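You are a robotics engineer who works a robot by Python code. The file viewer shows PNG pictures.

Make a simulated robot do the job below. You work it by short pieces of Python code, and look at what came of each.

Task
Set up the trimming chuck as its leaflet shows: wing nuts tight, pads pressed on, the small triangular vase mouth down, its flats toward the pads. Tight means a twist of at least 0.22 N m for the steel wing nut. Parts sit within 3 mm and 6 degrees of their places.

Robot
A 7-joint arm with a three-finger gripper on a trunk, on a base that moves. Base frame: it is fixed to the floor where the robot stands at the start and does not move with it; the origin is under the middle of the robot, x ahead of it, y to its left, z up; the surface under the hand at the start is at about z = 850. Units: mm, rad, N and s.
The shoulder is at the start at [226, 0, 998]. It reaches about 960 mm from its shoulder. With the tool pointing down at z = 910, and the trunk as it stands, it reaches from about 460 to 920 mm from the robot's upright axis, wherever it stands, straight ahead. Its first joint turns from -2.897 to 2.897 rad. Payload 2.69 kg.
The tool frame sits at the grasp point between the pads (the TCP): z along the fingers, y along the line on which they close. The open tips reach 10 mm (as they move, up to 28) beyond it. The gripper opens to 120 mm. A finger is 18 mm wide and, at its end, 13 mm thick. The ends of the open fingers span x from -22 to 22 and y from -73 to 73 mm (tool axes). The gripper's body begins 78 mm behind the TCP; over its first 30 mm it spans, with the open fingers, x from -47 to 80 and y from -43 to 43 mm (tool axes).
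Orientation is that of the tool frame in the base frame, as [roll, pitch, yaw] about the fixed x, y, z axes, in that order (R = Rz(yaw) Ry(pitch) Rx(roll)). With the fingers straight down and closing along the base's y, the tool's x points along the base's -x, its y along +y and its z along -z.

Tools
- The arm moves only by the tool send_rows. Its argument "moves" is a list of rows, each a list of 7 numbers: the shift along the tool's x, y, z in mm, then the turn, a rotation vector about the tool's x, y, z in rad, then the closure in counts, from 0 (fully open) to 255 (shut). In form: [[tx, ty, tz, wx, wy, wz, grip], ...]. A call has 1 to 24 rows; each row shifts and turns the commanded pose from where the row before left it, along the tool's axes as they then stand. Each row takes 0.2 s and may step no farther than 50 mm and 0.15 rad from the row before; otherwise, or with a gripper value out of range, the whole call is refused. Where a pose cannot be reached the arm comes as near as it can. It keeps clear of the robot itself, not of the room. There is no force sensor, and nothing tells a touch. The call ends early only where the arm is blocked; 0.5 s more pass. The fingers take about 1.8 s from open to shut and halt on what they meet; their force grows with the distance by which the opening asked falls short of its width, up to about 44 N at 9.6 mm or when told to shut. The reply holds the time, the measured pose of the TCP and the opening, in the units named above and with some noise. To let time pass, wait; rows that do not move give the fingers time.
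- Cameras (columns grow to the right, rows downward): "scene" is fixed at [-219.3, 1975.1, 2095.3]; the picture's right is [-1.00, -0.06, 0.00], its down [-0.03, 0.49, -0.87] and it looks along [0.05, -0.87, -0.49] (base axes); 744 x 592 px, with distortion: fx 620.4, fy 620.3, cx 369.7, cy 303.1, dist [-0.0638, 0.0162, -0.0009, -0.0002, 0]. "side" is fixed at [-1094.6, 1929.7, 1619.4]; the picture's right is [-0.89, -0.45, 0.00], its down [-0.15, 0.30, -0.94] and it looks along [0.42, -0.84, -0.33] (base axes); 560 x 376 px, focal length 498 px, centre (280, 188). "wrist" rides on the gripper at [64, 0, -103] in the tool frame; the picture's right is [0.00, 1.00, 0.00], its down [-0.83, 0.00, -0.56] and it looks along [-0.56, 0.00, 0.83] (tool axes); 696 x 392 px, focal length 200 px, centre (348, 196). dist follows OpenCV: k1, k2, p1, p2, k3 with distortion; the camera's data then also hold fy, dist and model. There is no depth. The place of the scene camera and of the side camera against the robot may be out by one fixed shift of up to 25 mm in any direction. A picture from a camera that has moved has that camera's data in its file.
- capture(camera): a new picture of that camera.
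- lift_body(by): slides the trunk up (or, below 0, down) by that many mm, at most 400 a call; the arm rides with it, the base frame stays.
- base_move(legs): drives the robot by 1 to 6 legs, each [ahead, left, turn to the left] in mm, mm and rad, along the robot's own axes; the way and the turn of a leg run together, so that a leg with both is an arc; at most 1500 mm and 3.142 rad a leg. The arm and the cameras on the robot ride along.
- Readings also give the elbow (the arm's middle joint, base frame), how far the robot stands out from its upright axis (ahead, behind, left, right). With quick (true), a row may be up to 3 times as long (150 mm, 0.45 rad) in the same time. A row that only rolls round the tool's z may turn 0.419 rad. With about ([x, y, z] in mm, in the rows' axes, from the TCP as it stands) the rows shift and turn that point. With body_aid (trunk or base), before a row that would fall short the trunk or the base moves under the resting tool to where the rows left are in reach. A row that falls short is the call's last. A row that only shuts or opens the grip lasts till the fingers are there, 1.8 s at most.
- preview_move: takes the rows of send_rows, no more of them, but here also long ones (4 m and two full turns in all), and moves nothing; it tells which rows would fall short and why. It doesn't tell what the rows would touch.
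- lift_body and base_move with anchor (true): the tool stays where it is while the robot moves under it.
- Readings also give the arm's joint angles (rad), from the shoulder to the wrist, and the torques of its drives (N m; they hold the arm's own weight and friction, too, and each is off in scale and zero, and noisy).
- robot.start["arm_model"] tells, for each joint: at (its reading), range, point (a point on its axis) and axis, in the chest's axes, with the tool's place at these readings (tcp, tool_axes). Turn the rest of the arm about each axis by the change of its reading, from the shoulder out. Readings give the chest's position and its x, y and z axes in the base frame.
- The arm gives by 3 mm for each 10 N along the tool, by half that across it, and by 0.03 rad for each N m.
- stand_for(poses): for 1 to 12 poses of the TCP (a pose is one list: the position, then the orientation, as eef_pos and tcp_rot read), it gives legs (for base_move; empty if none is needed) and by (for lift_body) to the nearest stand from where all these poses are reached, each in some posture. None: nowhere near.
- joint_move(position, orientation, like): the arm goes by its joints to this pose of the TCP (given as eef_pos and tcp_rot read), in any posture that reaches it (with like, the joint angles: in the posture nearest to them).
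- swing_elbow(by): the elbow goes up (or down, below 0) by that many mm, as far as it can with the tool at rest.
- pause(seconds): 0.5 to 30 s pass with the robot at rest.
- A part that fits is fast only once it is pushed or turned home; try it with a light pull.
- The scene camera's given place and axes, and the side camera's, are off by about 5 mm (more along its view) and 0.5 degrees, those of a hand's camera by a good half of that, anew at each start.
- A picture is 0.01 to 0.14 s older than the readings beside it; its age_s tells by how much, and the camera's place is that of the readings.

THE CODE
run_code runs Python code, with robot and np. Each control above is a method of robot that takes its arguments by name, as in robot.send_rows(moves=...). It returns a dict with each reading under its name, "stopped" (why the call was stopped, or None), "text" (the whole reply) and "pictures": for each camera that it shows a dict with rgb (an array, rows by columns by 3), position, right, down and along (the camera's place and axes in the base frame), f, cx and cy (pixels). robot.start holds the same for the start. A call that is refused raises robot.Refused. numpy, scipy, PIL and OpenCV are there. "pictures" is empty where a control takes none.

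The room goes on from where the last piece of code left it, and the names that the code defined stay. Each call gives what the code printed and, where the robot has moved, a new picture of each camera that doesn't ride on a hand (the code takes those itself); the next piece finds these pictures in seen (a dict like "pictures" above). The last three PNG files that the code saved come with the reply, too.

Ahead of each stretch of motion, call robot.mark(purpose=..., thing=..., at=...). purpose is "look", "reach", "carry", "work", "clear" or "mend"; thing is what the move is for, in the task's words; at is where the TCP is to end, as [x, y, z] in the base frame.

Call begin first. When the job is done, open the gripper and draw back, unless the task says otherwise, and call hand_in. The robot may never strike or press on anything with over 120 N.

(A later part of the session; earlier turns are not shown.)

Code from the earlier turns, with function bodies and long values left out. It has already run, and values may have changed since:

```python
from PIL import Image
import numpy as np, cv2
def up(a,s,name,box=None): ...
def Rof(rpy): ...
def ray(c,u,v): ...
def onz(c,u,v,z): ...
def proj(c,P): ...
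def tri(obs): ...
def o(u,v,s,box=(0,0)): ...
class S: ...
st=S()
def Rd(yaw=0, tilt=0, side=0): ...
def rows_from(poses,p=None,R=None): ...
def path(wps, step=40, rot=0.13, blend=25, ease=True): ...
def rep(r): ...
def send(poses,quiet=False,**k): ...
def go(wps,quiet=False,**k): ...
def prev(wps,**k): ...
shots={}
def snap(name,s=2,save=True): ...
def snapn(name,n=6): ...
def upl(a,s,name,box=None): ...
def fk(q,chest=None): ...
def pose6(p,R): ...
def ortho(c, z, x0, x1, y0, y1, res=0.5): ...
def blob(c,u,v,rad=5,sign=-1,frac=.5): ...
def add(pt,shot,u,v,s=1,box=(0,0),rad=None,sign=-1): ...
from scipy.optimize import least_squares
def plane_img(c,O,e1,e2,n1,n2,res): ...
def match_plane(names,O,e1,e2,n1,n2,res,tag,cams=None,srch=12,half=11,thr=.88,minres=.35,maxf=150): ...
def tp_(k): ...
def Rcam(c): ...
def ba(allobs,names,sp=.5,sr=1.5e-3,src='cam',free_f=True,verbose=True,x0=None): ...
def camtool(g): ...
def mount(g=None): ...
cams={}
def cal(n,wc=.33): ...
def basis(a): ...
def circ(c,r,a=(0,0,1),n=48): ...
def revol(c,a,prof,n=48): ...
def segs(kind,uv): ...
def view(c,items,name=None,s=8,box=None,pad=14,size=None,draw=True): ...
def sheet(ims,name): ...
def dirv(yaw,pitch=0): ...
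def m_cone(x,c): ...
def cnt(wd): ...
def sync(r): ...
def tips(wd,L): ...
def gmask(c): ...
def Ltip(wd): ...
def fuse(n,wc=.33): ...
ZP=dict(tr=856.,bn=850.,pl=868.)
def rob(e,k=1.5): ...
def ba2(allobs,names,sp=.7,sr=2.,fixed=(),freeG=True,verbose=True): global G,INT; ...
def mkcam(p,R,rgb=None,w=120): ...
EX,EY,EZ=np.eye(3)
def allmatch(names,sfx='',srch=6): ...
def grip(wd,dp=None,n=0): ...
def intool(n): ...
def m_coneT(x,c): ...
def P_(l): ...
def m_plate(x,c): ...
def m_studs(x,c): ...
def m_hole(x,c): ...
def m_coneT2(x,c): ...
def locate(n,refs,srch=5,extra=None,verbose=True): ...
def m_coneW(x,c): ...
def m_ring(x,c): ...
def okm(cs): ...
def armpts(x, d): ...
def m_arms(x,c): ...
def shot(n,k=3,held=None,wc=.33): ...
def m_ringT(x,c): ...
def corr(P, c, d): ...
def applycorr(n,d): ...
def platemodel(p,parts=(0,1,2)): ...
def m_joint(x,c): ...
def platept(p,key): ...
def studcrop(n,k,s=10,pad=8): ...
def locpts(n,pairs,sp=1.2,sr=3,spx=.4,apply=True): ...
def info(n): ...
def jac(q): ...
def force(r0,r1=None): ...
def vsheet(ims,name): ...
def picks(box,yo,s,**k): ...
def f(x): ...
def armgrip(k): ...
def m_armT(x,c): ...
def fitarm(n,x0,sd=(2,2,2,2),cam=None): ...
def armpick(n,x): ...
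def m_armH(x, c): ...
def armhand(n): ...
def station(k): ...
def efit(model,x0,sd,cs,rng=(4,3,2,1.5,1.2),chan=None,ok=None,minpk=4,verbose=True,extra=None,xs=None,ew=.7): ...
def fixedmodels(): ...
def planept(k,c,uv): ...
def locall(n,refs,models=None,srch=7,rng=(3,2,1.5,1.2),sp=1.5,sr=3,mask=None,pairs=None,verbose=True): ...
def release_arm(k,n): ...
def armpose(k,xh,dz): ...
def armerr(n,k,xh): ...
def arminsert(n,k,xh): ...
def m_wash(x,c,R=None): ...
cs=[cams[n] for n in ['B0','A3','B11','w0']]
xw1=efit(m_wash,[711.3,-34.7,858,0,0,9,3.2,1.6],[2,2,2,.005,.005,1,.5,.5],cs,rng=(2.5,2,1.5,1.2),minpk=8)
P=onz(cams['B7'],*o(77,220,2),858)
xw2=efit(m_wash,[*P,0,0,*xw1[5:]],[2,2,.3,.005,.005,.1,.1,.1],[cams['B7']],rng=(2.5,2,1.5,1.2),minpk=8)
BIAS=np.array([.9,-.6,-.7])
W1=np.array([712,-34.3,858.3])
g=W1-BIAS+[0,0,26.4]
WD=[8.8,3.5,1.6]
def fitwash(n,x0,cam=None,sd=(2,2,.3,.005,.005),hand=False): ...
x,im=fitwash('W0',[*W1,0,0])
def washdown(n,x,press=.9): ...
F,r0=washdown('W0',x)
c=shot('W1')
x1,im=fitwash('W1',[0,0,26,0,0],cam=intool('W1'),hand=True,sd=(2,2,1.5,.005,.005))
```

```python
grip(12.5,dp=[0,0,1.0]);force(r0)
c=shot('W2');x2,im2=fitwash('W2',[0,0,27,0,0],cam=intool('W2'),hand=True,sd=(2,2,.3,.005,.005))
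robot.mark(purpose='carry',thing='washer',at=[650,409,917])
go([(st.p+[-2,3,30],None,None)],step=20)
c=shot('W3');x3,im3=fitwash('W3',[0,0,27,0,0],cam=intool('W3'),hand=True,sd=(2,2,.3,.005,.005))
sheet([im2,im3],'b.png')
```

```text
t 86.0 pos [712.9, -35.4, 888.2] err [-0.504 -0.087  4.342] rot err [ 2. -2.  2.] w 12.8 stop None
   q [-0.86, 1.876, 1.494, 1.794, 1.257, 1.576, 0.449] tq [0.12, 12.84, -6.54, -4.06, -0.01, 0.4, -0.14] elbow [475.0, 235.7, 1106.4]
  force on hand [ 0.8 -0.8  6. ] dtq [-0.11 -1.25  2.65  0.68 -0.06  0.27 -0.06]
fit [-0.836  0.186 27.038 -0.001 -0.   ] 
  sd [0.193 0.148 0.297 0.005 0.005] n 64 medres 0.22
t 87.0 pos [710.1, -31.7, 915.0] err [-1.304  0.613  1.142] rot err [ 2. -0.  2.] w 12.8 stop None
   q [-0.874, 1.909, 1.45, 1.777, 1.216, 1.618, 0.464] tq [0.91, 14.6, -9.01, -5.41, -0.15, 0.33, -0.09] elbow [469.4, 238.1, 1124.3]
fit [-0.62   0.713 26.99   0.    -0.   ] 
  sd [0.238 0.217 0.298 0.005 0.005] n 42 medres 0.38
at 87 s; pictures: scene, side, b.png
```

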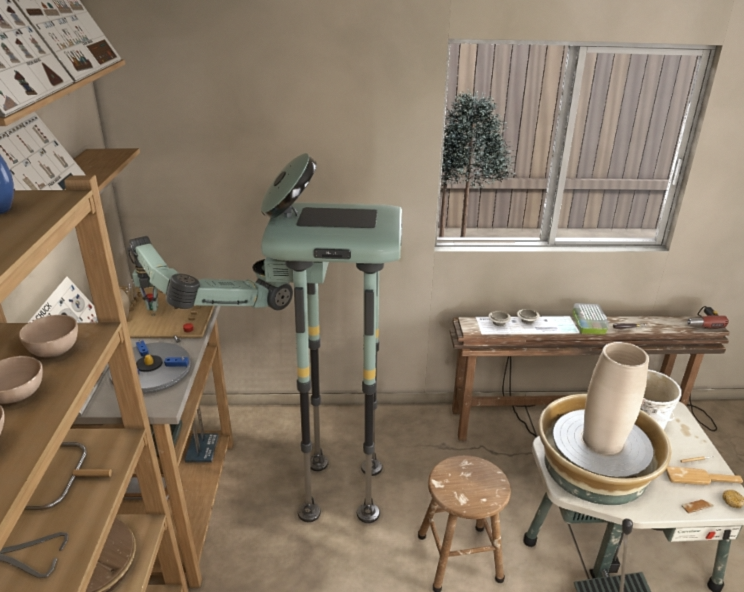

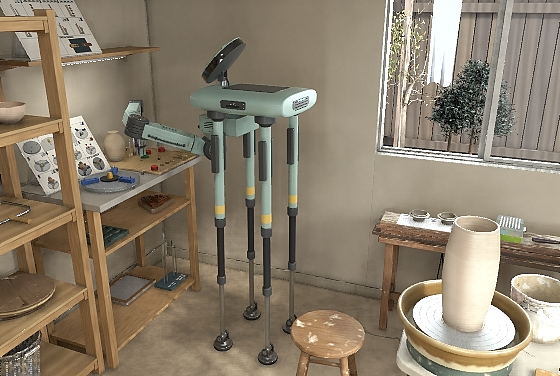

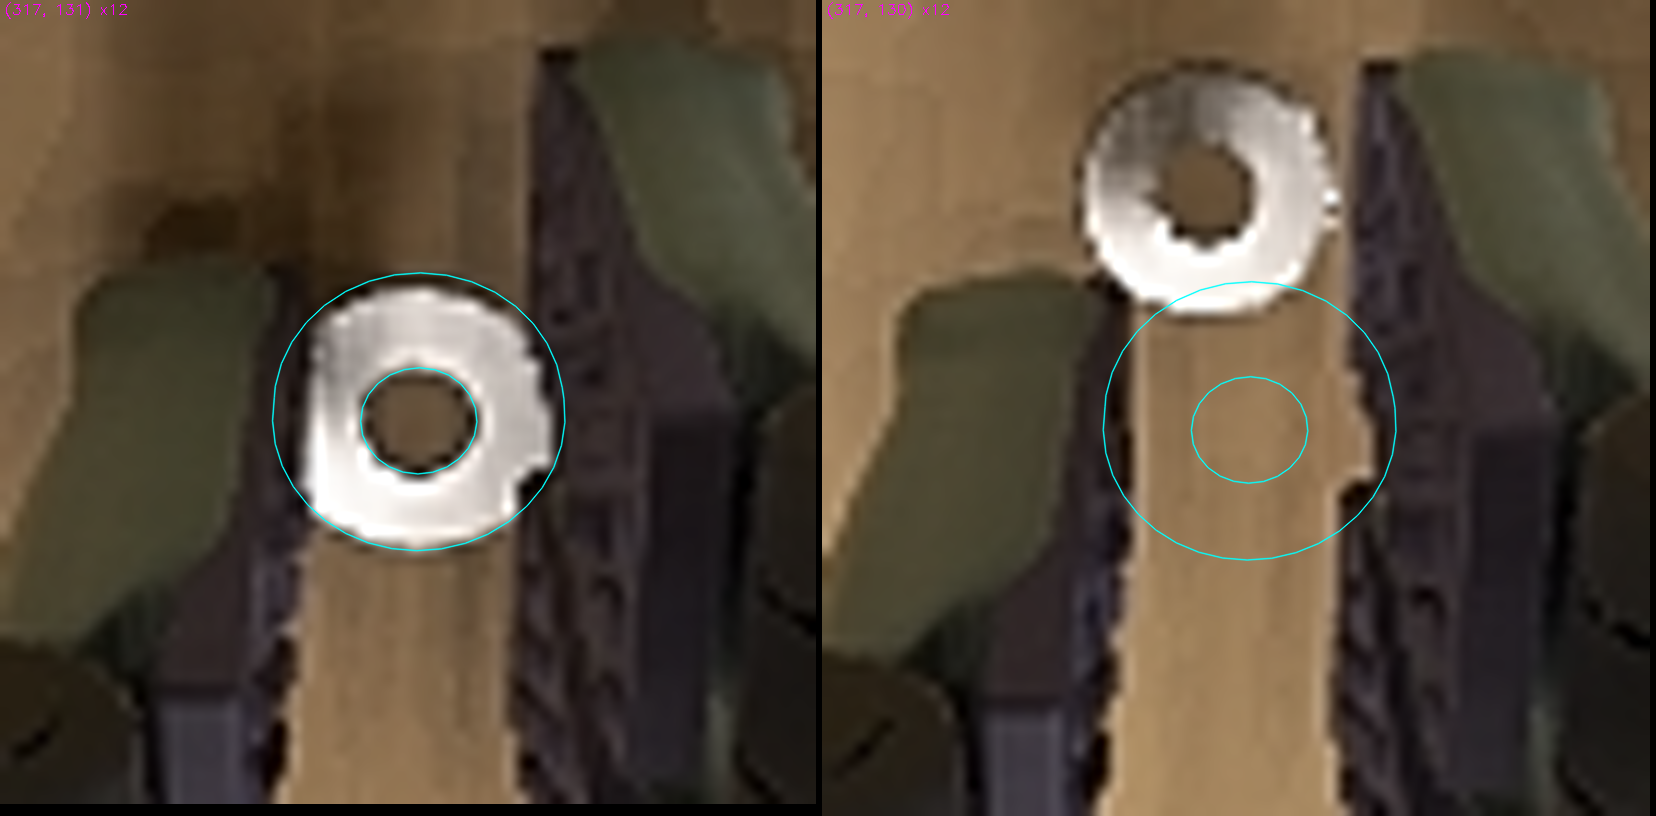

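```python
for n in ['W1','W2','W3']:
    fuse(n);locall(n,['W0','B0','B11'],models=[],sp=2)
print('floor',ZP['tr'])
for n in ['W1','W3']: x,im=fitwash(n,[*W1,0,0])
ct=intool('W3')
vsheet([view(ct,tips(12.8,28),s=14,box=(315,122,400,215)),],'a.png')
```

```text
matches 22 pts-only d [ 0.29 -1.5   0.53  1.92  1.96 -0.89] joint d [ 0.29 -1.5   0.53  1.92  1.96 -0.89] med 0.75
W1 tp [713.06 -35.22 885.91] vs cmd [-0.35  0.09  3.06] [ 3.5  3.7 -0.6] vs tcp [ 0.9 -2.1 -0.3] vs cam [ 0.4 -2.5 -1.1]
matches 23 pts-only d [ 1.55 -2.61  0.06  0.21  2.55 -2.  ] joint d [ 1.55 -2.61  0.06  0.21  2.55 -2.  ] med 1.22
W2 tp [715.04 -37.77 886.33] vs cmd [ 1.64 -2.46  2.47] [ 1.3  1.2 -0.8] vs tcp [ 2.1 -2.4 -1.9] vs cam [ 0.9 -3.  -0.4]
matches 26 pts-only d [ 0.65 -0.86  1.92 -1.57 -3.27  0.78] joint d [ 0.65 -0.86  1.92 -1.57 -3.27  0.78] med 0.43
W3 tp [711.41 -32.37 916.31] vs cmd [ 0.01 -0.06  2.45] [-0.7 -3.   2.4] vs tcp [ 1.3 -0.7  1.3] vs cam [ 0.6 -1.8  2. ]
floor 856.7124649052238
fit [712.094 -35.279 858.204  -0.      0.001] 
  sd [0.101 0.183 0.293 0.005 0.005] n 100 medres 0.22
fit [713.785 -34.704 858.271   0.     -0.   ] 
  sd [0.128 0.176 0.297 0.005 0.005] n 83 medres 0.22
at 87 s; pictures: a.png
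```

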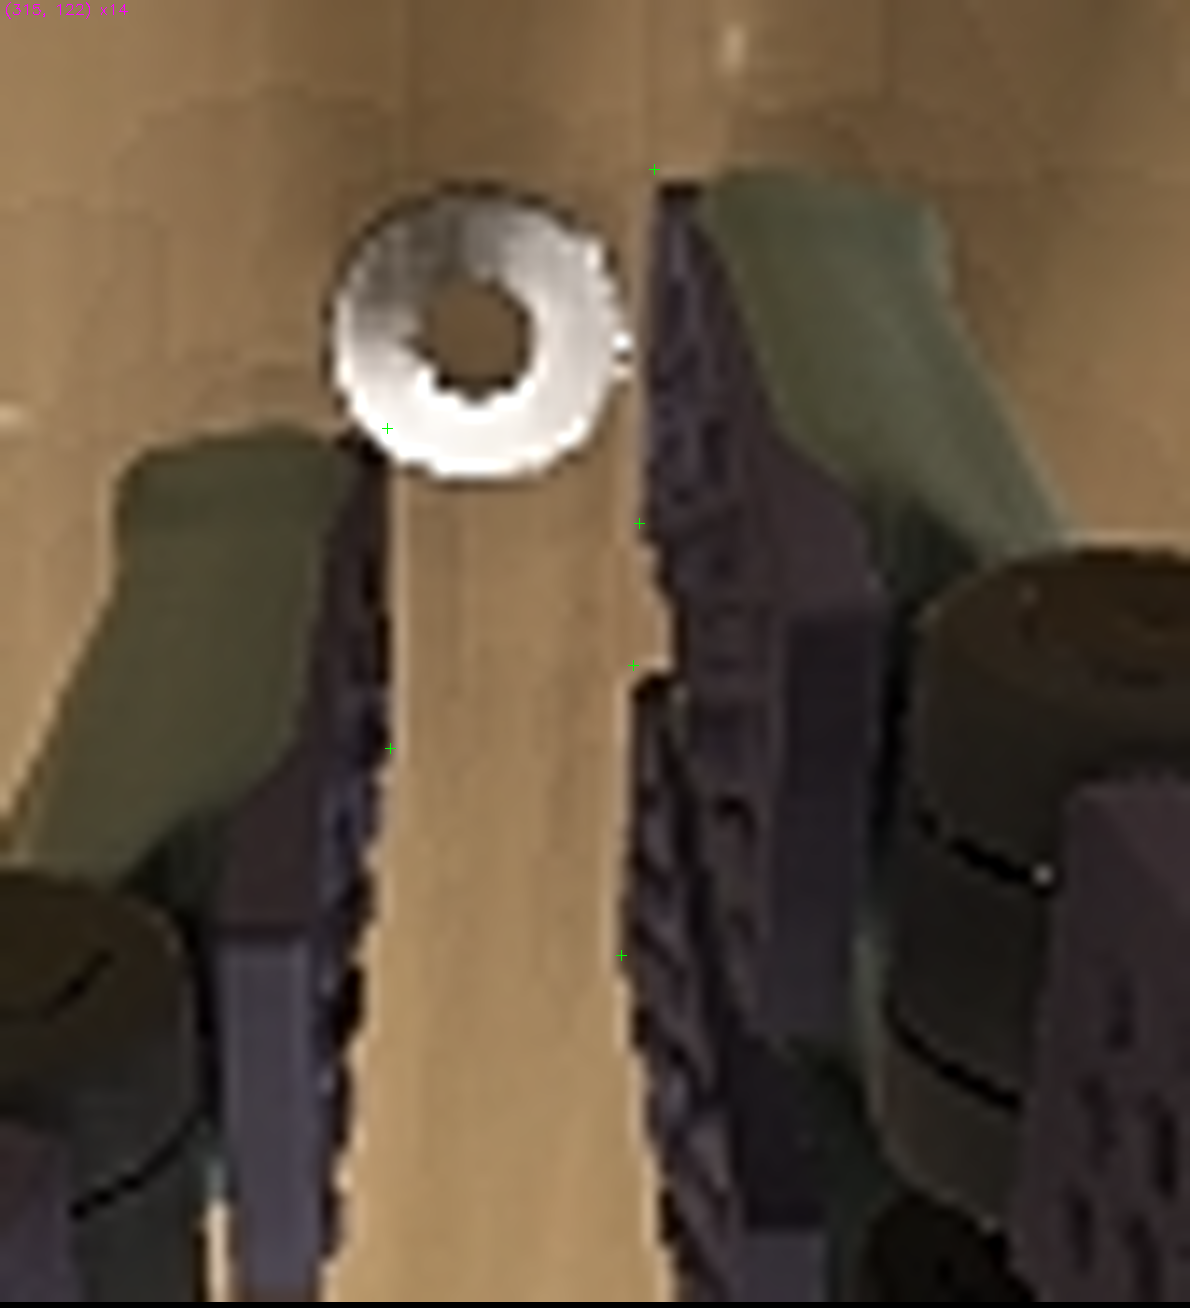

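```python
def m_spin(x,c): return [('hull',revol(x[:3],EZ,[(0,x[3]),(x[4],x[3])])),('loop',circ([x[0],x[1],x[2]+x[5]],x[6]))]
P,e=tri([(cams['W0'],*o(640,113,2)),(cams['w0'],*o(529,719,5,(160,60))),(cams['C5'],*o(939,106,2)),(cams['C1'],*o(982,448,2))]);print(P,e)
cs=[cams[n] for n in ['w0','A3','C1','C5','B13','W0']]
xsp=efit(m_spin,[P[0],P[1],856.7,22,8,P[2]-856.7,10],[2,2,.2,2,3,3,2],cs,rng=(3,2,1.5,1.2),ok=okm(cs))
for n in ['W1','W2','W3']:
    efit(m_spin,xsp,[3,3,3,.01,.01,.01,.01],[cams[n]],rng=(3,2,1.5,1.2));print(cams[n]['tp'])
a=np.dstack([shots['W1']['rgb'][...,1],shots['W2']['rgb'][...,1],shots['W2']['rgb'][...,1]])
upl(a,2.5,'a.png',(0,0,696,300))
sheet([view(cams[n],m_spin(xsp,None),size=400) for n in ['w0','C5','W0','B13']],'b.png')
```

```text
[737.625 -92.204 872.359] [array([0.7, 2.2]), array([0.2, 1.8]), array([0.6, 1.7]), array([-0.6,  0.5])]
fit [737.54  -92.117 856.591  21.938   7.615  18.574  10.978] 
  sd [0.035 0.03  0.115 0.039 0.214 0.162 0.039] n 854 medres 0.21
fit [737.67  -92.13  855.699  21.937   7.615  18.574  10.981] 
  sd [0.032 0.026 0.144 0.01  0.01  0.01  0.01 ] n 446 medres 0.16
[713.059 -35.22  885.915]
fit [738.094 -92.686 855.672  21.937   7.615  18.574  10.981] 
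  sd [0.031 0.027 0.151 0.01  0.01  0.01  0.01 ] n 434 medres 0.16
[715.043 -37.77  886.329]
fit [737.849 -91.938 858.641  21.938   7.615  18.574  10.979] 
  sd [0.043 0.036 0.226 0.01  0.01  0.01  0.01 ] n 370 medres 0.16
[711.411 -32.372 916.312]
at 87 s; pictures: a.png, b.png
```

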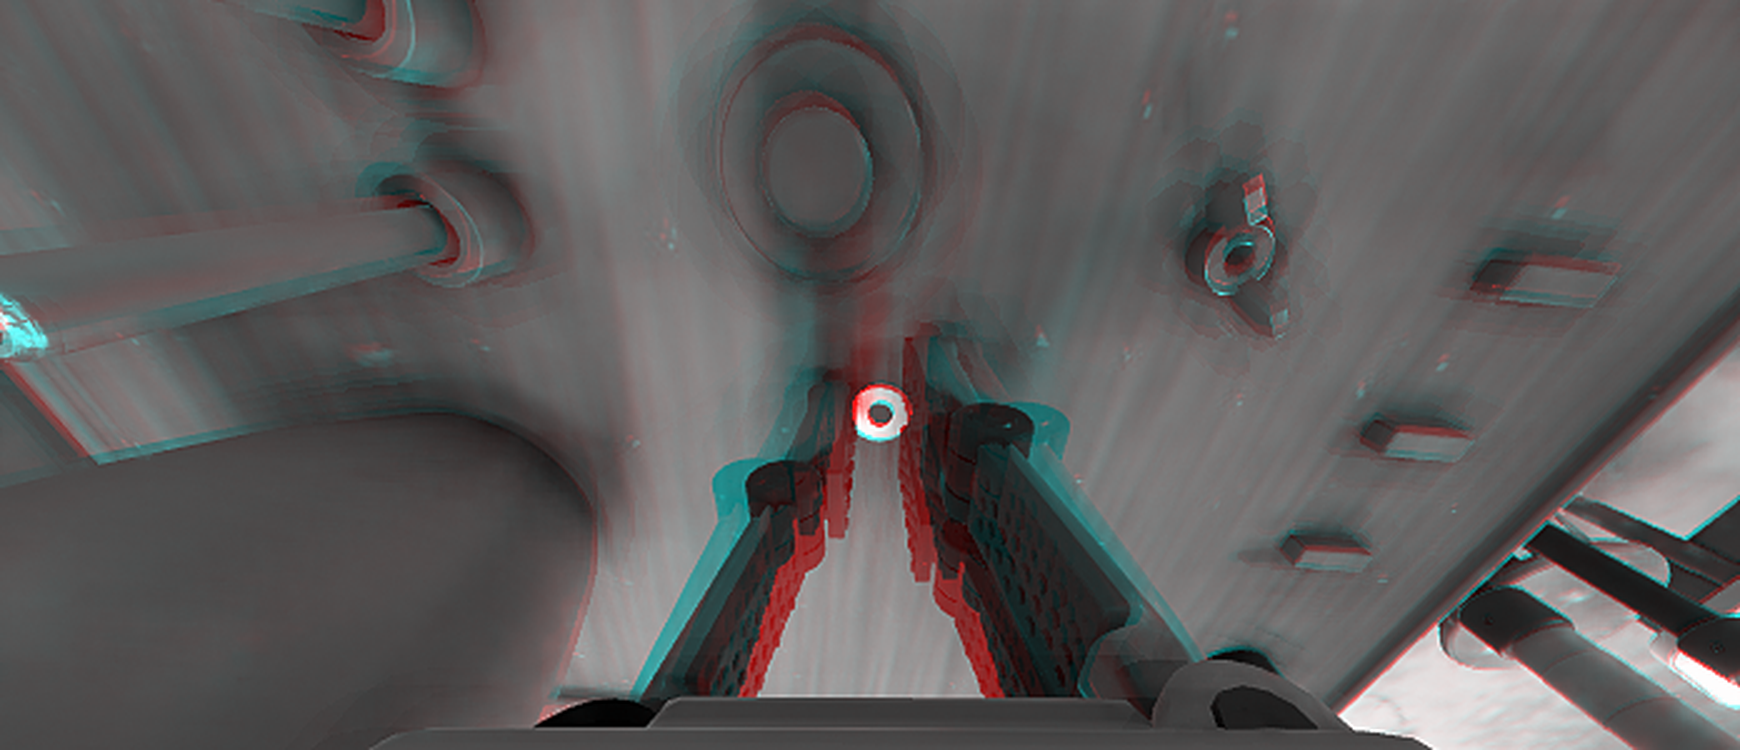

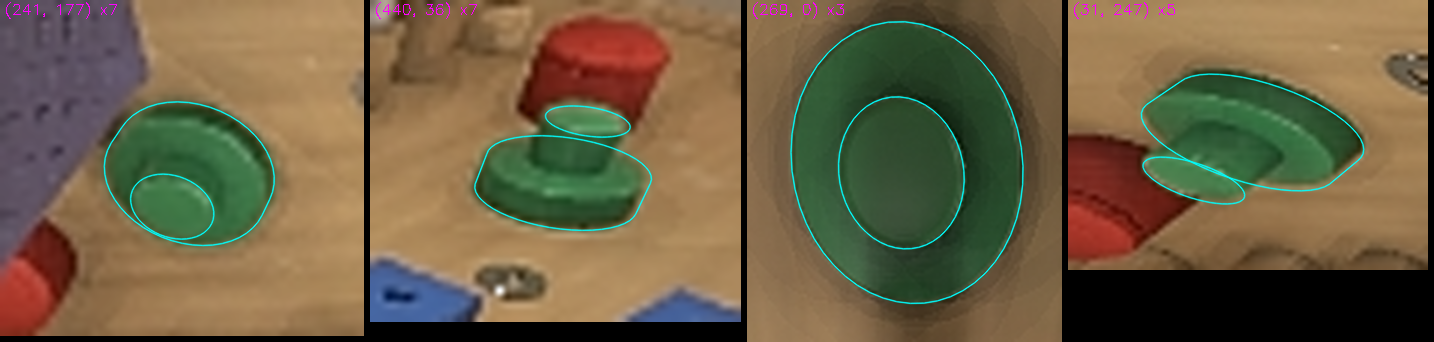

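```python
TIP=29.9
fuse('W3');locall('W3',[],models=m_spin(xsp,None),sp=3,sr=2)
x,im=fitwash('W3',[713,-34.5,858.3,0,0])
robot.mark(purpose='mend',thing='washer',at=[713,-35,886])
def washdown(n,x,press=.9,wd=25):
    c=cams[n];r0=st.last
    d=np.array([x[0],x[1],856.7+TIP-press])-c['tp']-c['tR']@[0,.45,0];q=st.p+d
    H=-d[2];ps=[(q+[0,0,h],st.R,cnt(wd)) for h in ([H*.6] if H>20 else [])+[5,1.5,0]]
    send(ps);return force(r0),r0
F,r0=washdown('W3',x,press=.8)
c=shot('W4');locall('W4',[],models=m_spin(xsp,None),sp=3,sr=2)
x1,im=fitwash('W4',[0,0,28.2,0,0],cam=intool('W4'),hand=True,sd=(2,2,.2,.005,.005));Image.fromarray(im).save('b.png')
```

```text
matches 0 pts-only d [0. 0. 0. 0. 0. 0.] joint d [ 0.56 -1.08  0.08 -0.22  0.29 -0.  ] med None
W3 tp [711.32 -32.59 914.47] vs cmd [-0.09 -0.28  0.61] [0.6 0.6 1.6] vs tcp [ 1.2 -0.9 -0.5] vs cam [ 0.5 -2.   0.2]
fit [713.682 -35.567 858.264   0.     -0.   ] 
  sd [0.135 0.168 0.297 0.005 0.005] n 84 medres 0.26
t 88.0 pos [712.7, -33.7, 885.8] err [-1.51   1.509  0.611] rot err [4. 2. 3.] w 24.4 stop None
   q [-0.862, 1.876, 1.494, 1.794, 1.257, 1.58, 0.45] tq [1.51, 13.37, -8.34, -3.51, -0.12, -0.2, -0.2] elbow [475.9, 235.7, 1110.6]
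  force on hand [-0.5  2.3  4.3] dtq [ 0.6  -1.23  0.67  1.9   0.03 -0.53 -0.11]
matches 0 pts-only d [0. 0. 0. 0. 0. 0.] joint d [ 1.06 -1.44  0.92 -0.17  0.18  0.01] med None
W4 tp [714.36 -35.73 886.7 ] vs cmd [ 0.15 -0.52  1.51] [1.4 1.2 2.1] vs tcp [ 1.7 -2.   0.9] vs cam [ 1.4 -1.7  0.4]
fit [-0.445  0.712 28.242 -0.001  0.   ] 
  sd [0.158 0.102 0.198 0.005 0.005] n 104 medres 0.29
at 88 s; pictures: scene, side, b.png
```

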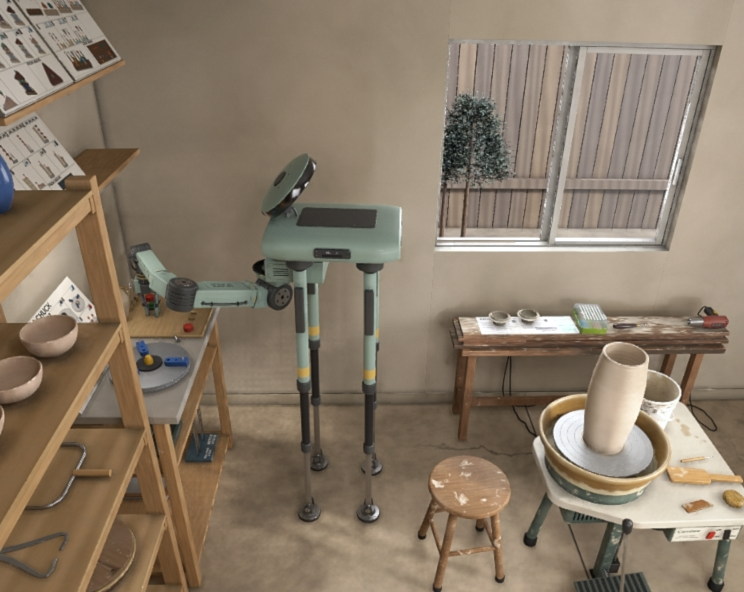

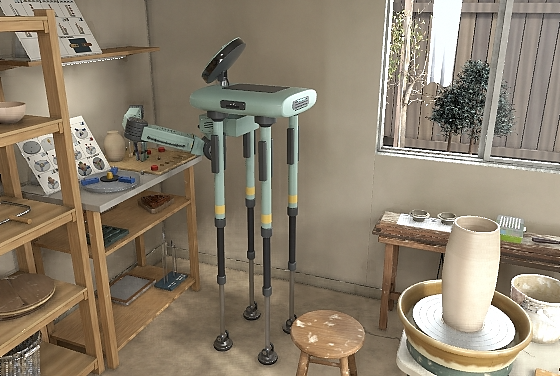

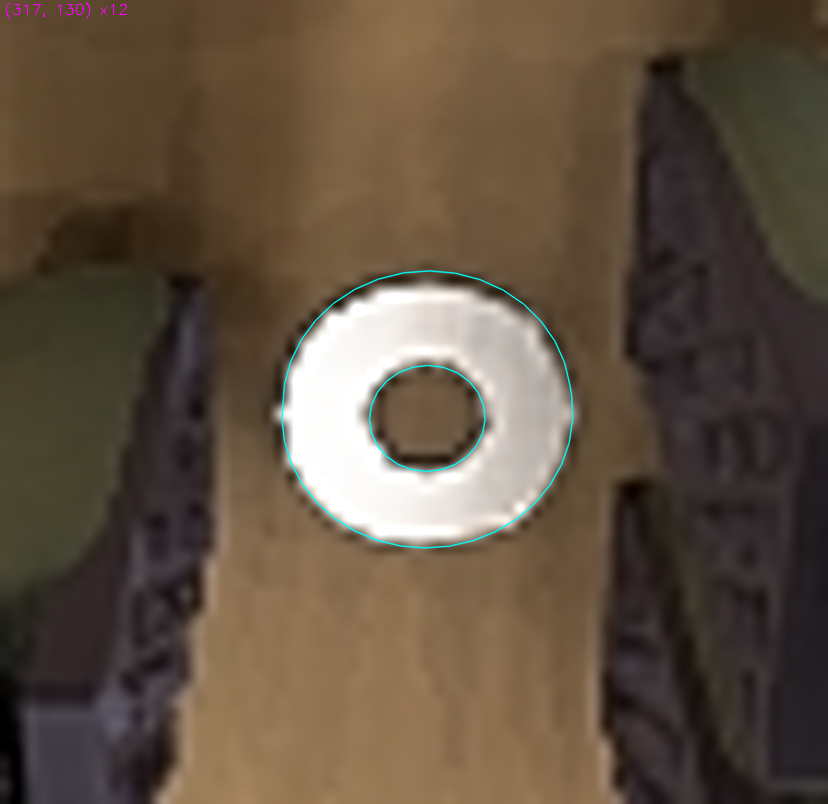

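```python
send([(st.p,st.R,212),(st.p,st.R,221)]);force(r0)
c=shot('W5');locall('W5',[],models=m_spin(xsp,None),sp=3,sr=2)
x1,im=fitwash('W5',[0,0,28.2,0,0],cam=intool('W5'),hand=True,sd=(2,2,.2,.005,.005))
sheet([im,view(intool('W5'),tips(st.last['gripper_width'],28),s=14,box=(325,140,385,190))],'b.png')
```

```text
t 89.0 pos [712.5, -34.1, 886.1] err [-1.71   1.109  0.911] rot err [-2.  1. -7.] w 15.4 stop None
   q [-0.866, 1.873, 1.491, 1.796, 1.257, 1.576, 0.457] tq [0.86, 13.76, -8.39, -4.25, -0.26, 0.37, -0.08] elbow [476.1, 237.8, 1110.8]
  force on hand [0.9 0.4 2.3] dtq [-0.05 -0.84  0.62  1.16 -0.11  0.04  0.01]
matches 0 pts-only d [0. 0. 0. 0. 0. 0.] joint d [ 0.64 -1.57 -0.15 -0.05  0.04 -0.01] med None
W5 tp [713.99 -35.84 886.04] vs cmd [-0.22 -0.63  0.85] [-2.8 -0.1 -3.5] vs tcp [ 1.5 -1.7 -0.1] vs cam [ 0.6 -2.3 -1.2]
fit [-1.173  0.479 28.226 -0.001 -0.   ] 
  sd [0.162 0.134 0.199 0.005 0.005] n 79 medres 0.3
at 89 s; pictures: scene, side, b.png
```

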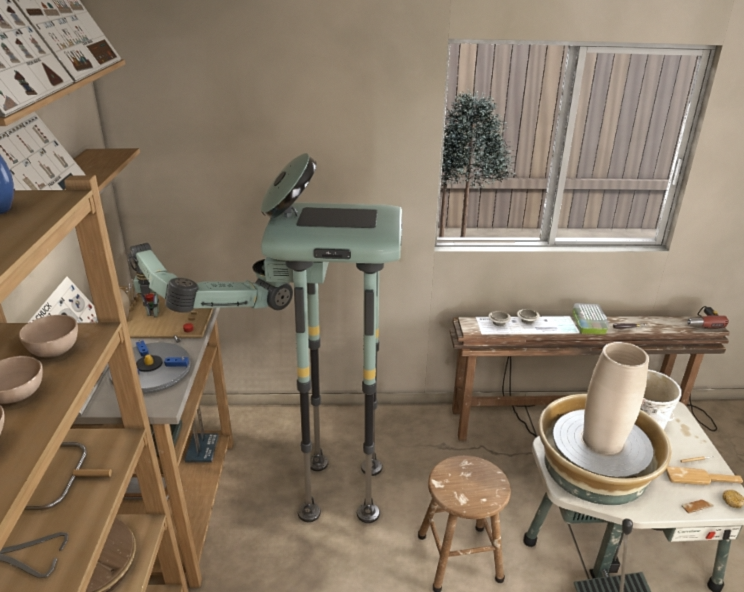

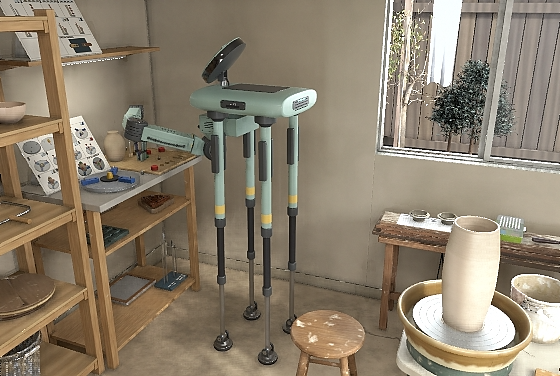

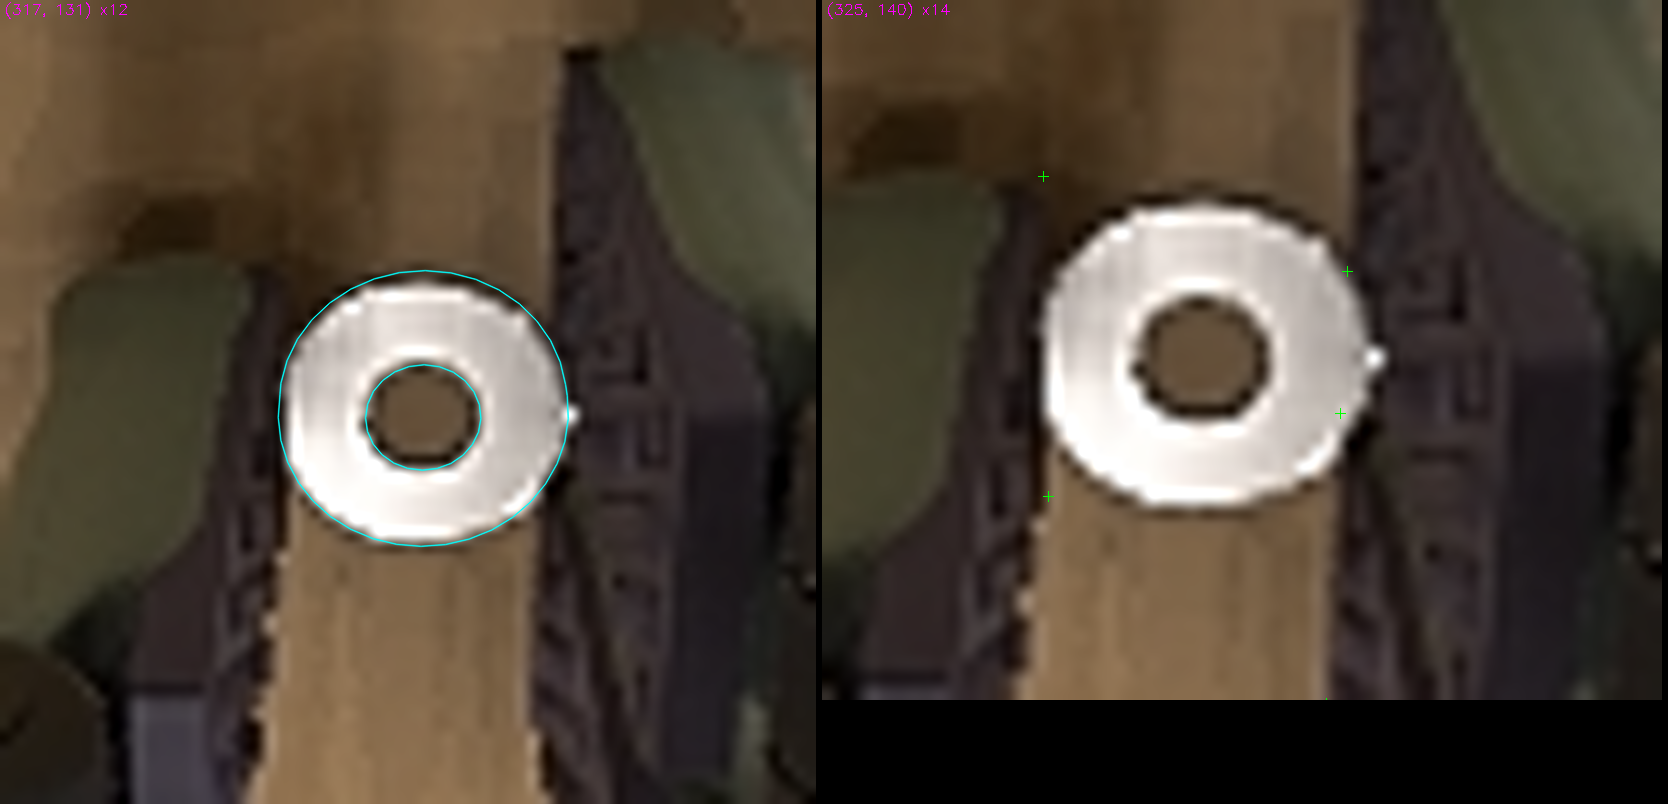

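```python
send([(st.p+[0,0,3],st.R,st.g),(st.p+[0,0,8],st.R,st.g)])
c=shot('W6');locall('W6',[],models=m_spin(xsp,None),sp=3,sr=2)
x1,im=fitwash('W6',[0,0,28.2,0,0],cam=intool('W6'),hand=True,sd=(2,2,.2,.005,.005))
sheet([view(intool(n),tips(16,28),s=12,box=(320,130,390,190)) for n in ['W5','W6']],'b.png')
```

```text
t 89.7 pos [713.8, -35.9, 892.5] err [-0.41  -0.691 -0.689] rot err [-2. -1. -7.] w 15.4 stop None
   q [-0.862, 1.881, 1.48, 1.789, 1.246, 1.585, 0.459] tq [0.73, 14.43, -9.15, -5.3, -0.18, 0.33, -0.1] elbow [475.1, 236.7, 1110.7]
matches 0 pts-only d [0. 0. 0. 0. 0. 0.] joint d [ 0.87 -1.9   0.13 -0.29  0.22 -0.01] med None
W6 tp [714.32 -37.35 893.45] vs cmd [ 0.11 -2.14  0.26] [-2.6  0.1 -3.6] vs tcp [ 0.5 -1.4  0.9] vs cam [ 2.  -2.1 -0.8]
fit [ 1.084  0.142 28.234 -0.001  0.   ] 
  sd [0.169 0.147 0.199 0.005 0.005] n 61 medres 0.3
at 90 s; pictures: scene, side, b.png
```

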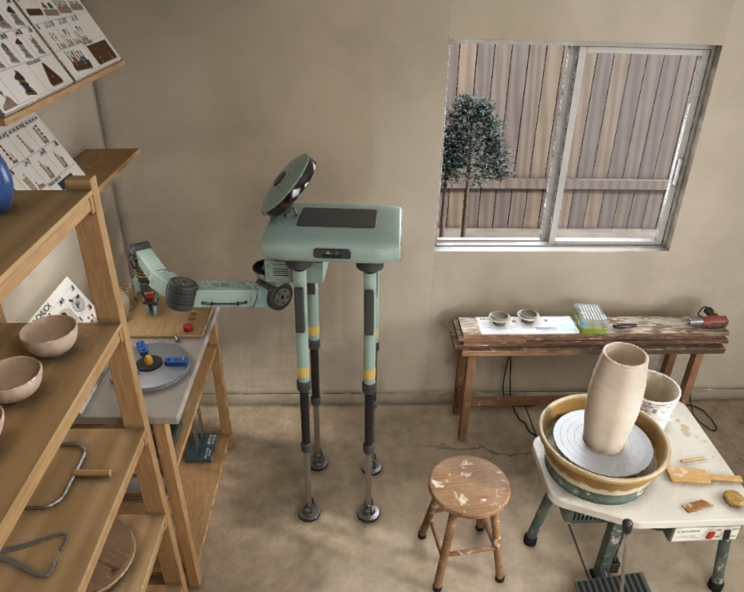

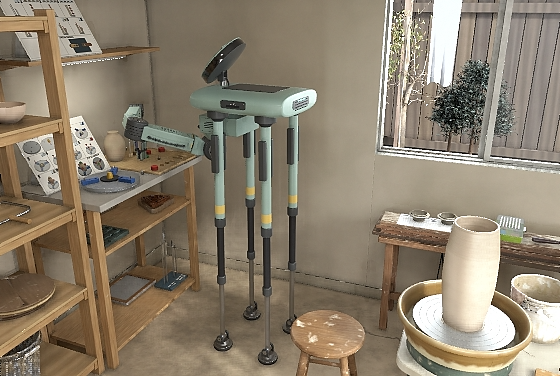

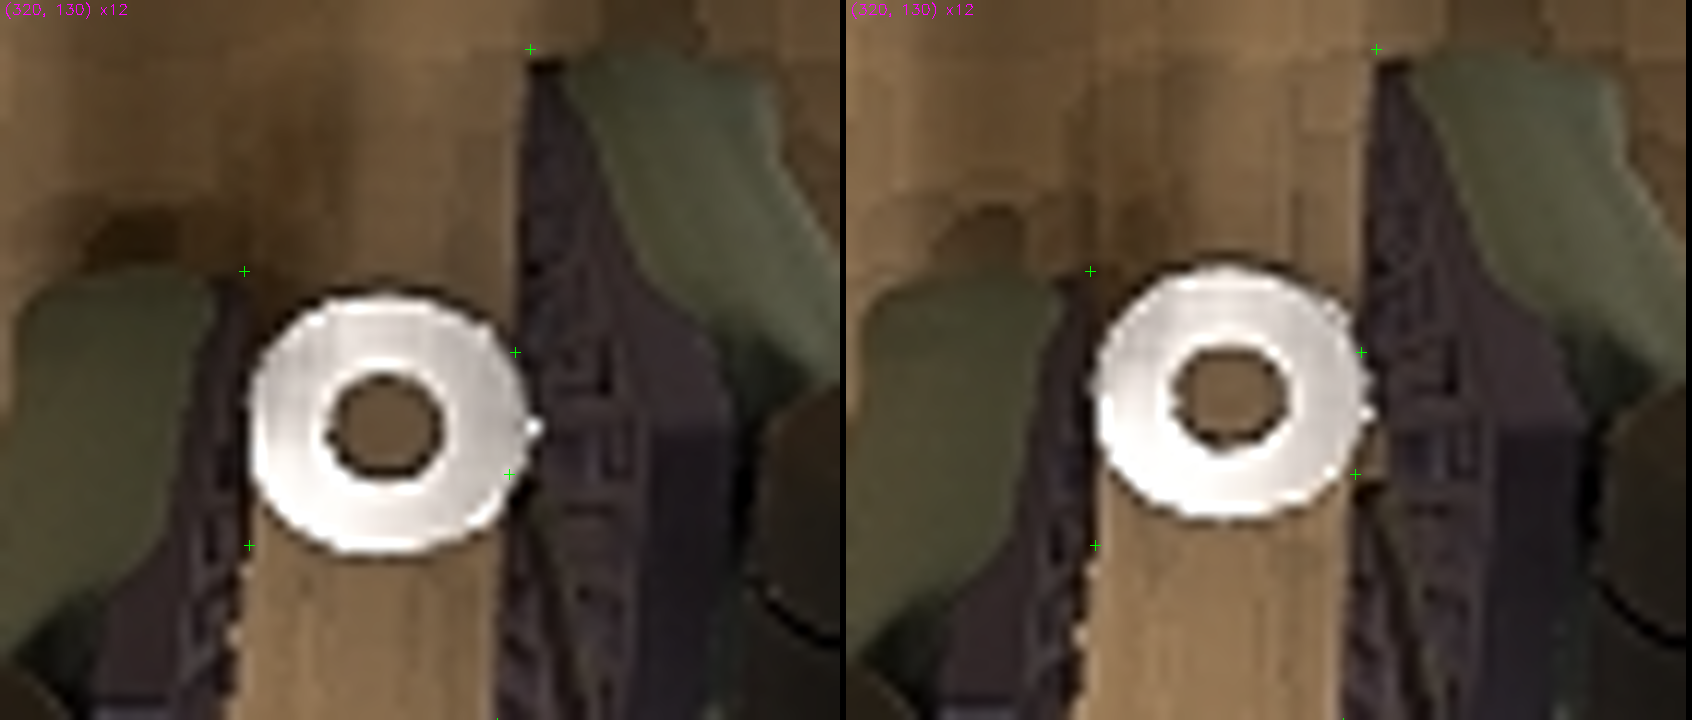

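```python
x,im=fitwash('W6',[714,-35.5,858.3,0,0])
c=cams['W6'];r0=st.last
d=np.array([x[0],x[1],856.7+TIP-3.0])-c['tp']-c['tR']@[0,.45,0];q=st.p+d
send([(st.p,st.R,cnt(22)),(q+[0,0,5],st.R,cnt(22)),(q+[0,0,1.5],st.R,cnt(22)),(q,st.R,cnt(22))]);force(r0)
c=shot('W7');locall('W7',[],models=m_spin(xsp,None),sp=3,sr=2)
send([(st.p,st.R,cnt(17)),(st.p,st.R,cnt(13.5)),(st.p,st.R,cnt(10))]);force(r0)
c=shot('W8');locall('W8',[],models=m_spin(xsp,None),sp=3,sr=2)
sheet([view(intool(n),tips(shots[n]['w'],28),s=12,box=(320,130,390,190)) for n in ['W7','W8']],'b.png')
```

```text
fit [713.461 -35.213 858.235  -0.      0.001] 
  sd [0.14  0.187 0.296 0.005 0.005] n 81 medres 0.29
t 91.0 pos [714.5, -31.1, 884.9] err [0.709 1.899 1.559] rot err [-1. -1. -5.] w 22.3 stop None
   q [-0.867, 1.871, 1.494, 1.792, 1.258, 1.576, 0.463] tq [0.81, 12.25, -6.87, -3.51, -0.01, -0.09, -0.15] elbow [476.7, 238.8, 1110.2]
  force on hand [-0.9  1.4  7.9] dtq [ 0.08 -2.18  2.28  1.79  0.17 -0.42 -0.05]
matches 0 pts-only d [0. 0. 0. 0. 0. 0.] joint d [ 0.91 -1.42 -0.9   0.1  -0.02 -0.01] med None
W7 tp [714.89 -33.2  884.13] vs cmd [ 1.1  -0.2   0.79] [-0.9 -0.5 -2.2] vs tcp [ 0.4 -2.1 -0.8] vs cam [ 1.2 -1.9 -2.7]
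t 97.2 pos [712.9, -33.0, 887.4] err [-0.891 -0.001  4.059] rot err [-4. -3. -4.] w 9.3 stop None
   q [-0.869, 1.871, 1.491, 1.798, 1.26, 1.573, 0.459] tq [1.15, 12.77, -6.68, -3.6, -0.01, 0.14, -0.12] elbow [473.2, 238.5, 1107.0]
  force on hand [-0.4  0.8  7.6] dtq [ 0.42 -1.66  2.47  1.7   0.17 -0.19 -0.02]
matches 0 pts-only d [0. 0. 0. 0. 0. 0.] joint d [ 0.82 -1.59 -0.08  0.12 -0.03 -0.  ] med None
W8 tp [714.1  -33.93 885.18] vs cmd [ 0.31 -0.93  1.84] [-4.  -3.  -2.5] vs tcp [ 1.2 -0.9 -2.2] vs cam [ 0.9 -2.9  0.2]
at 97 s; pictures: scene, side, b.png
```

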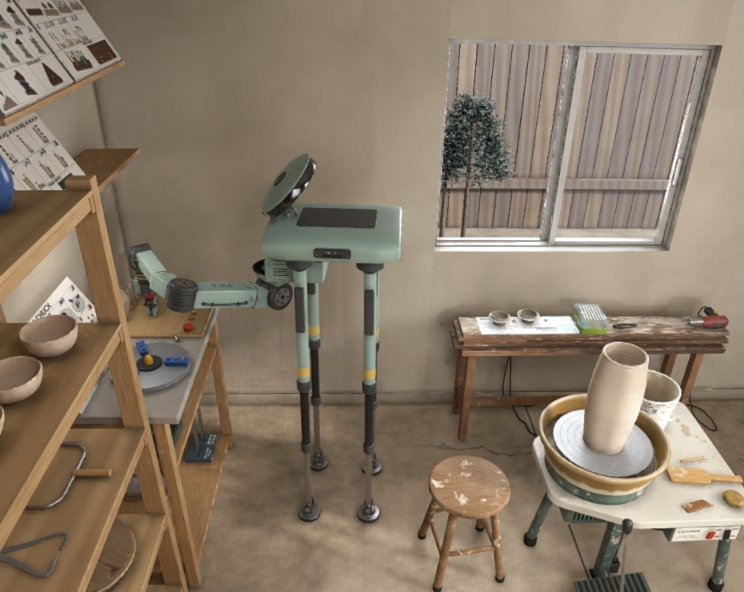

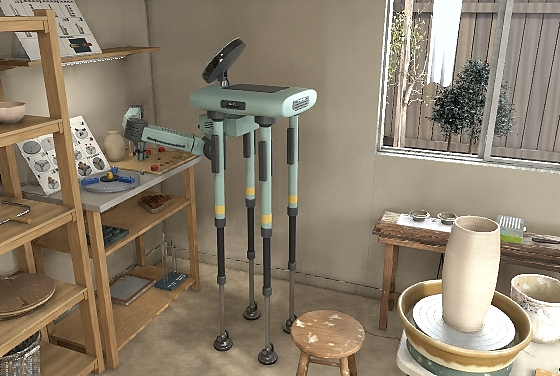

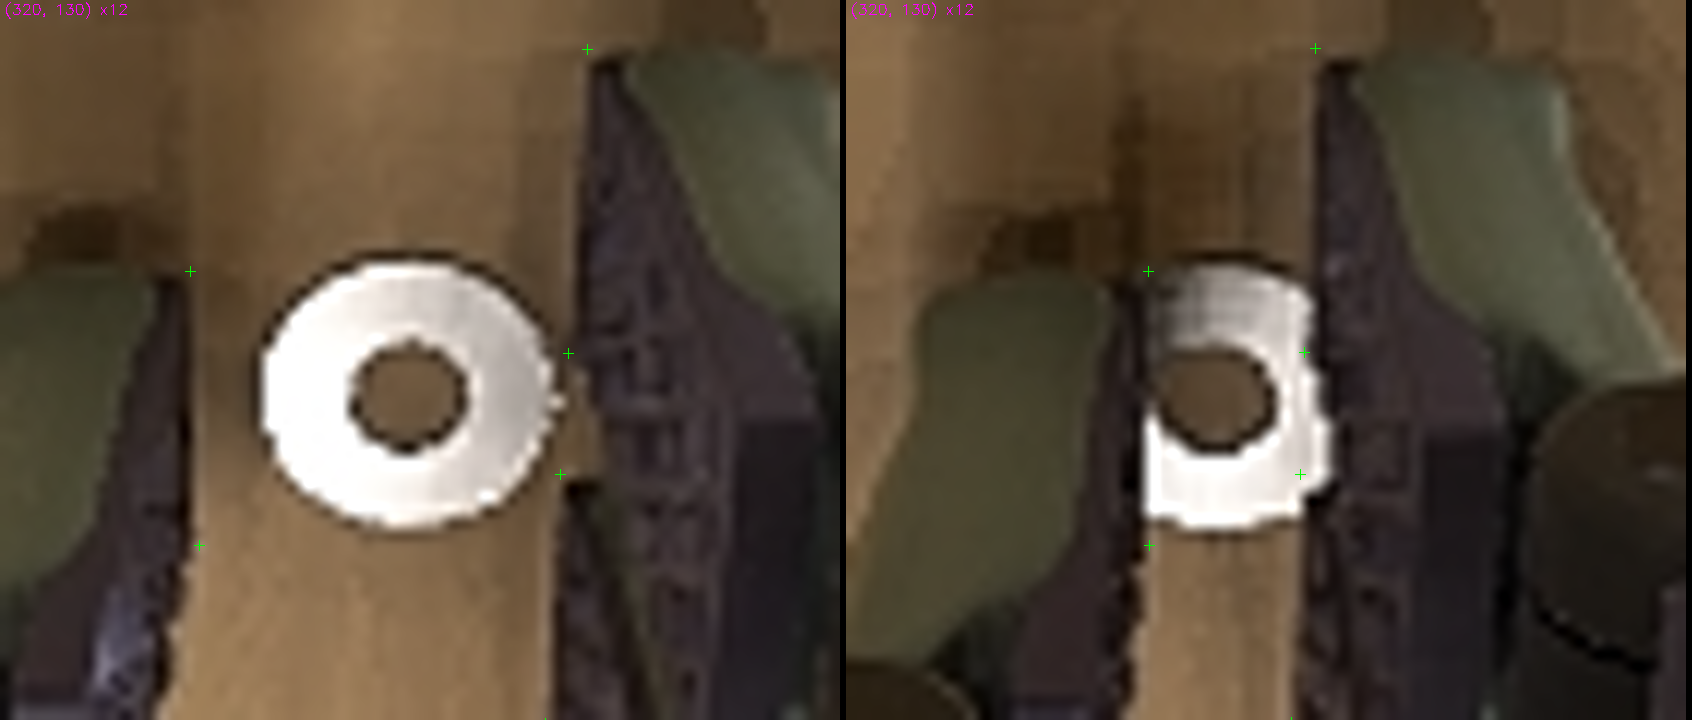

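```python
def track(n0,n1,pts,half=7,srch=8):
    a=cv2.GaussianBlur(shots[n0]['rgb'].astype(np.float32).mean(2),(0,0),.7);b=cv2.GaussianBlur(shots[n1]['rgb'].astype(np.float32).mean(2),(0,0),.7)
    out=[]
    for u,v in pts:
        u,v=int(round(u)),int(round(v));T=a[v-half:v+half+1,u-half:u+half+1];Wn=b[max(0,v-half-srch):v+half+srch+1,max(0,u-half-srch):u+half+srch+1]
        C=cv2.matchTemplate(Wn,T,cv2.TM_CCOEFF_NORMED);C=cv2.resize(C,None,fx=10,fy=10,interpolation=cv2.INTER_CUBIC);j,i=np.unravel_index(C.argmax(),C.shape)
        out.append((u,v,max(0,u-half-srch)+half+(i+.5)/10-.5,max(0,v-half-srch)+half+(j+.5)/10-.5,C.max()))
    return np.array(out)
fe=[(492,12,856.7),(459,42,856.7),(267,95,856.7),(417,136,856.7),(497,102,868),(576,146,856.7),(624,84,856.7),(194,139,856.7),(253,177,856.7),(597,112,864),(555,174,864),(520,222,864),(642,110,864),(450,143,856.7)]
c0=cams['W1'];info('W1')
for n in ['W2','W4','W5','W6','W7','W8']:
    t=track('W1',n,[f_[:2] for f_ in fe]);ok_=t[:,4]>.8
    P=np.array([onz(c0,a[0],a[1],f_[2]) for a,f_ in zip(t,fe)])[ok_];U=t[ok_,2:4]
    s=least_squares(lambda d:np.r_[rob((proj(c0,corr(P,c0,d-10))-U)/.2).ravel(),(d[:3]-10)/5,(d[3:]-10)/5],np.zeros(6)+10,diff_step=1e-5)
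    print(n,ok_.sum(),'rel to W1',(s.x-10).round(2),'res',np.median(np.abs(s.fun[:-6])*.2).round(2),'cmd z',shots[n]['cp'][2].round(2),'w',shots[n]['w'])
print(shots['W1']['cp'])
```

```text
W1 tp [713.06 -35.22 885.91] vs cmd [-0.35  0.09  3.06] [ 3.5  3.7 -0.6] vs tcp [ 0.9 -2.1 -0.3] vs cam [ 0.4 -2.5 -1.1]
W2 14 rel to W1 [ 1.5  -2.1   0.54  0.21 -2.86  1.16] res 0.07 cmd z 883.86 w 12.8
W4 14 rel to W1 [ 1.58 -0.56 -0.    0.34 -0.7   1.17] res 0.07 cmd z 885.19 w 24.4
W5 14 rel to W1 [ 1.48 -1.32  0.18 -2.69 -1.62 -4.6 ] res 0.08 cmd z 885.19 w 15.4
W6 12 rel to W1 [ 1.55 -2.22  6.82 -5.04 -3.11 -5.68] res 0.12 cmd z 893.19 w 15.4
W7 14 rel to W1 [ 2.34  1.01 -0.03 -2.04 -1.65 -4.41] res 0.09 cmd z 883.34 w 22.3
W8 13 rel to W1 [ 1.71  0.45  0.37 -4.43 -5.84 -4.3 ] res 0.09 cmd z 883.34 w 9.3
[713.404 -35.313 882.858]
at 97 s; pictures: none, as the robot has not moved
```

```python
def rel(n,ref='W1',fe_=None):
    fe_=fe_ or fe;c0=cams[ref]
    t=track(ref,n,[f_[:2] for f_ in fe_]);ok_=t[:,4]>.8
    P=np.array([onz(c0,a[0],a[1],f_[2]) for a,f_ in zip(t,fe_)])[ok_];U=t[ok_,2:4]
    s=least_squares(lambda d:np.r_[rob((proj(c0,corr(P,c0,d-10))-U)/.2).ravel(),(d[:3]-10)/5,(d[3:]-10)/5],np.zeros(6)+10,diff_step=1e-5)
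    print(n,ok_.sum(),'rel',(s.x-10).round(2),'w',shots[n]['w'])
send([(st.p,st.R,cnt(6.3))]);force(r0);shot('W9');rel('W9')
sheet([view(intool(n),tips(shots[n]['w'],28),s=12,box=(320,130,390,190)) for n in ['W8','W9']],'b.png')
```

```text
t 97.8 pos [714.5, -33.4, 885.8] err [ 0.709 -0.401  2.459] rot err [-6. -4. -5.] w 0.8 stop None
   q [-0.869, 1.871, 1.492, 1.796, 1.26, 1.571, 0.461] tq [0.71, 12.99, -7.49, -3.47, 0.08, 0.01, -0.15] elbow [473.7, 239.1, 1106.6]
  force on hand [-0.8  1.   6.1] dtq [-0.02 -1.44  1.66  1.83  0.26 -0.32 -0.05]
W9 13 rel [ 2.72  0.44 -0.54 -6.89 -5.49 -3.97] w 0.8
at 98 s; pictures: scene, side, b.png
```

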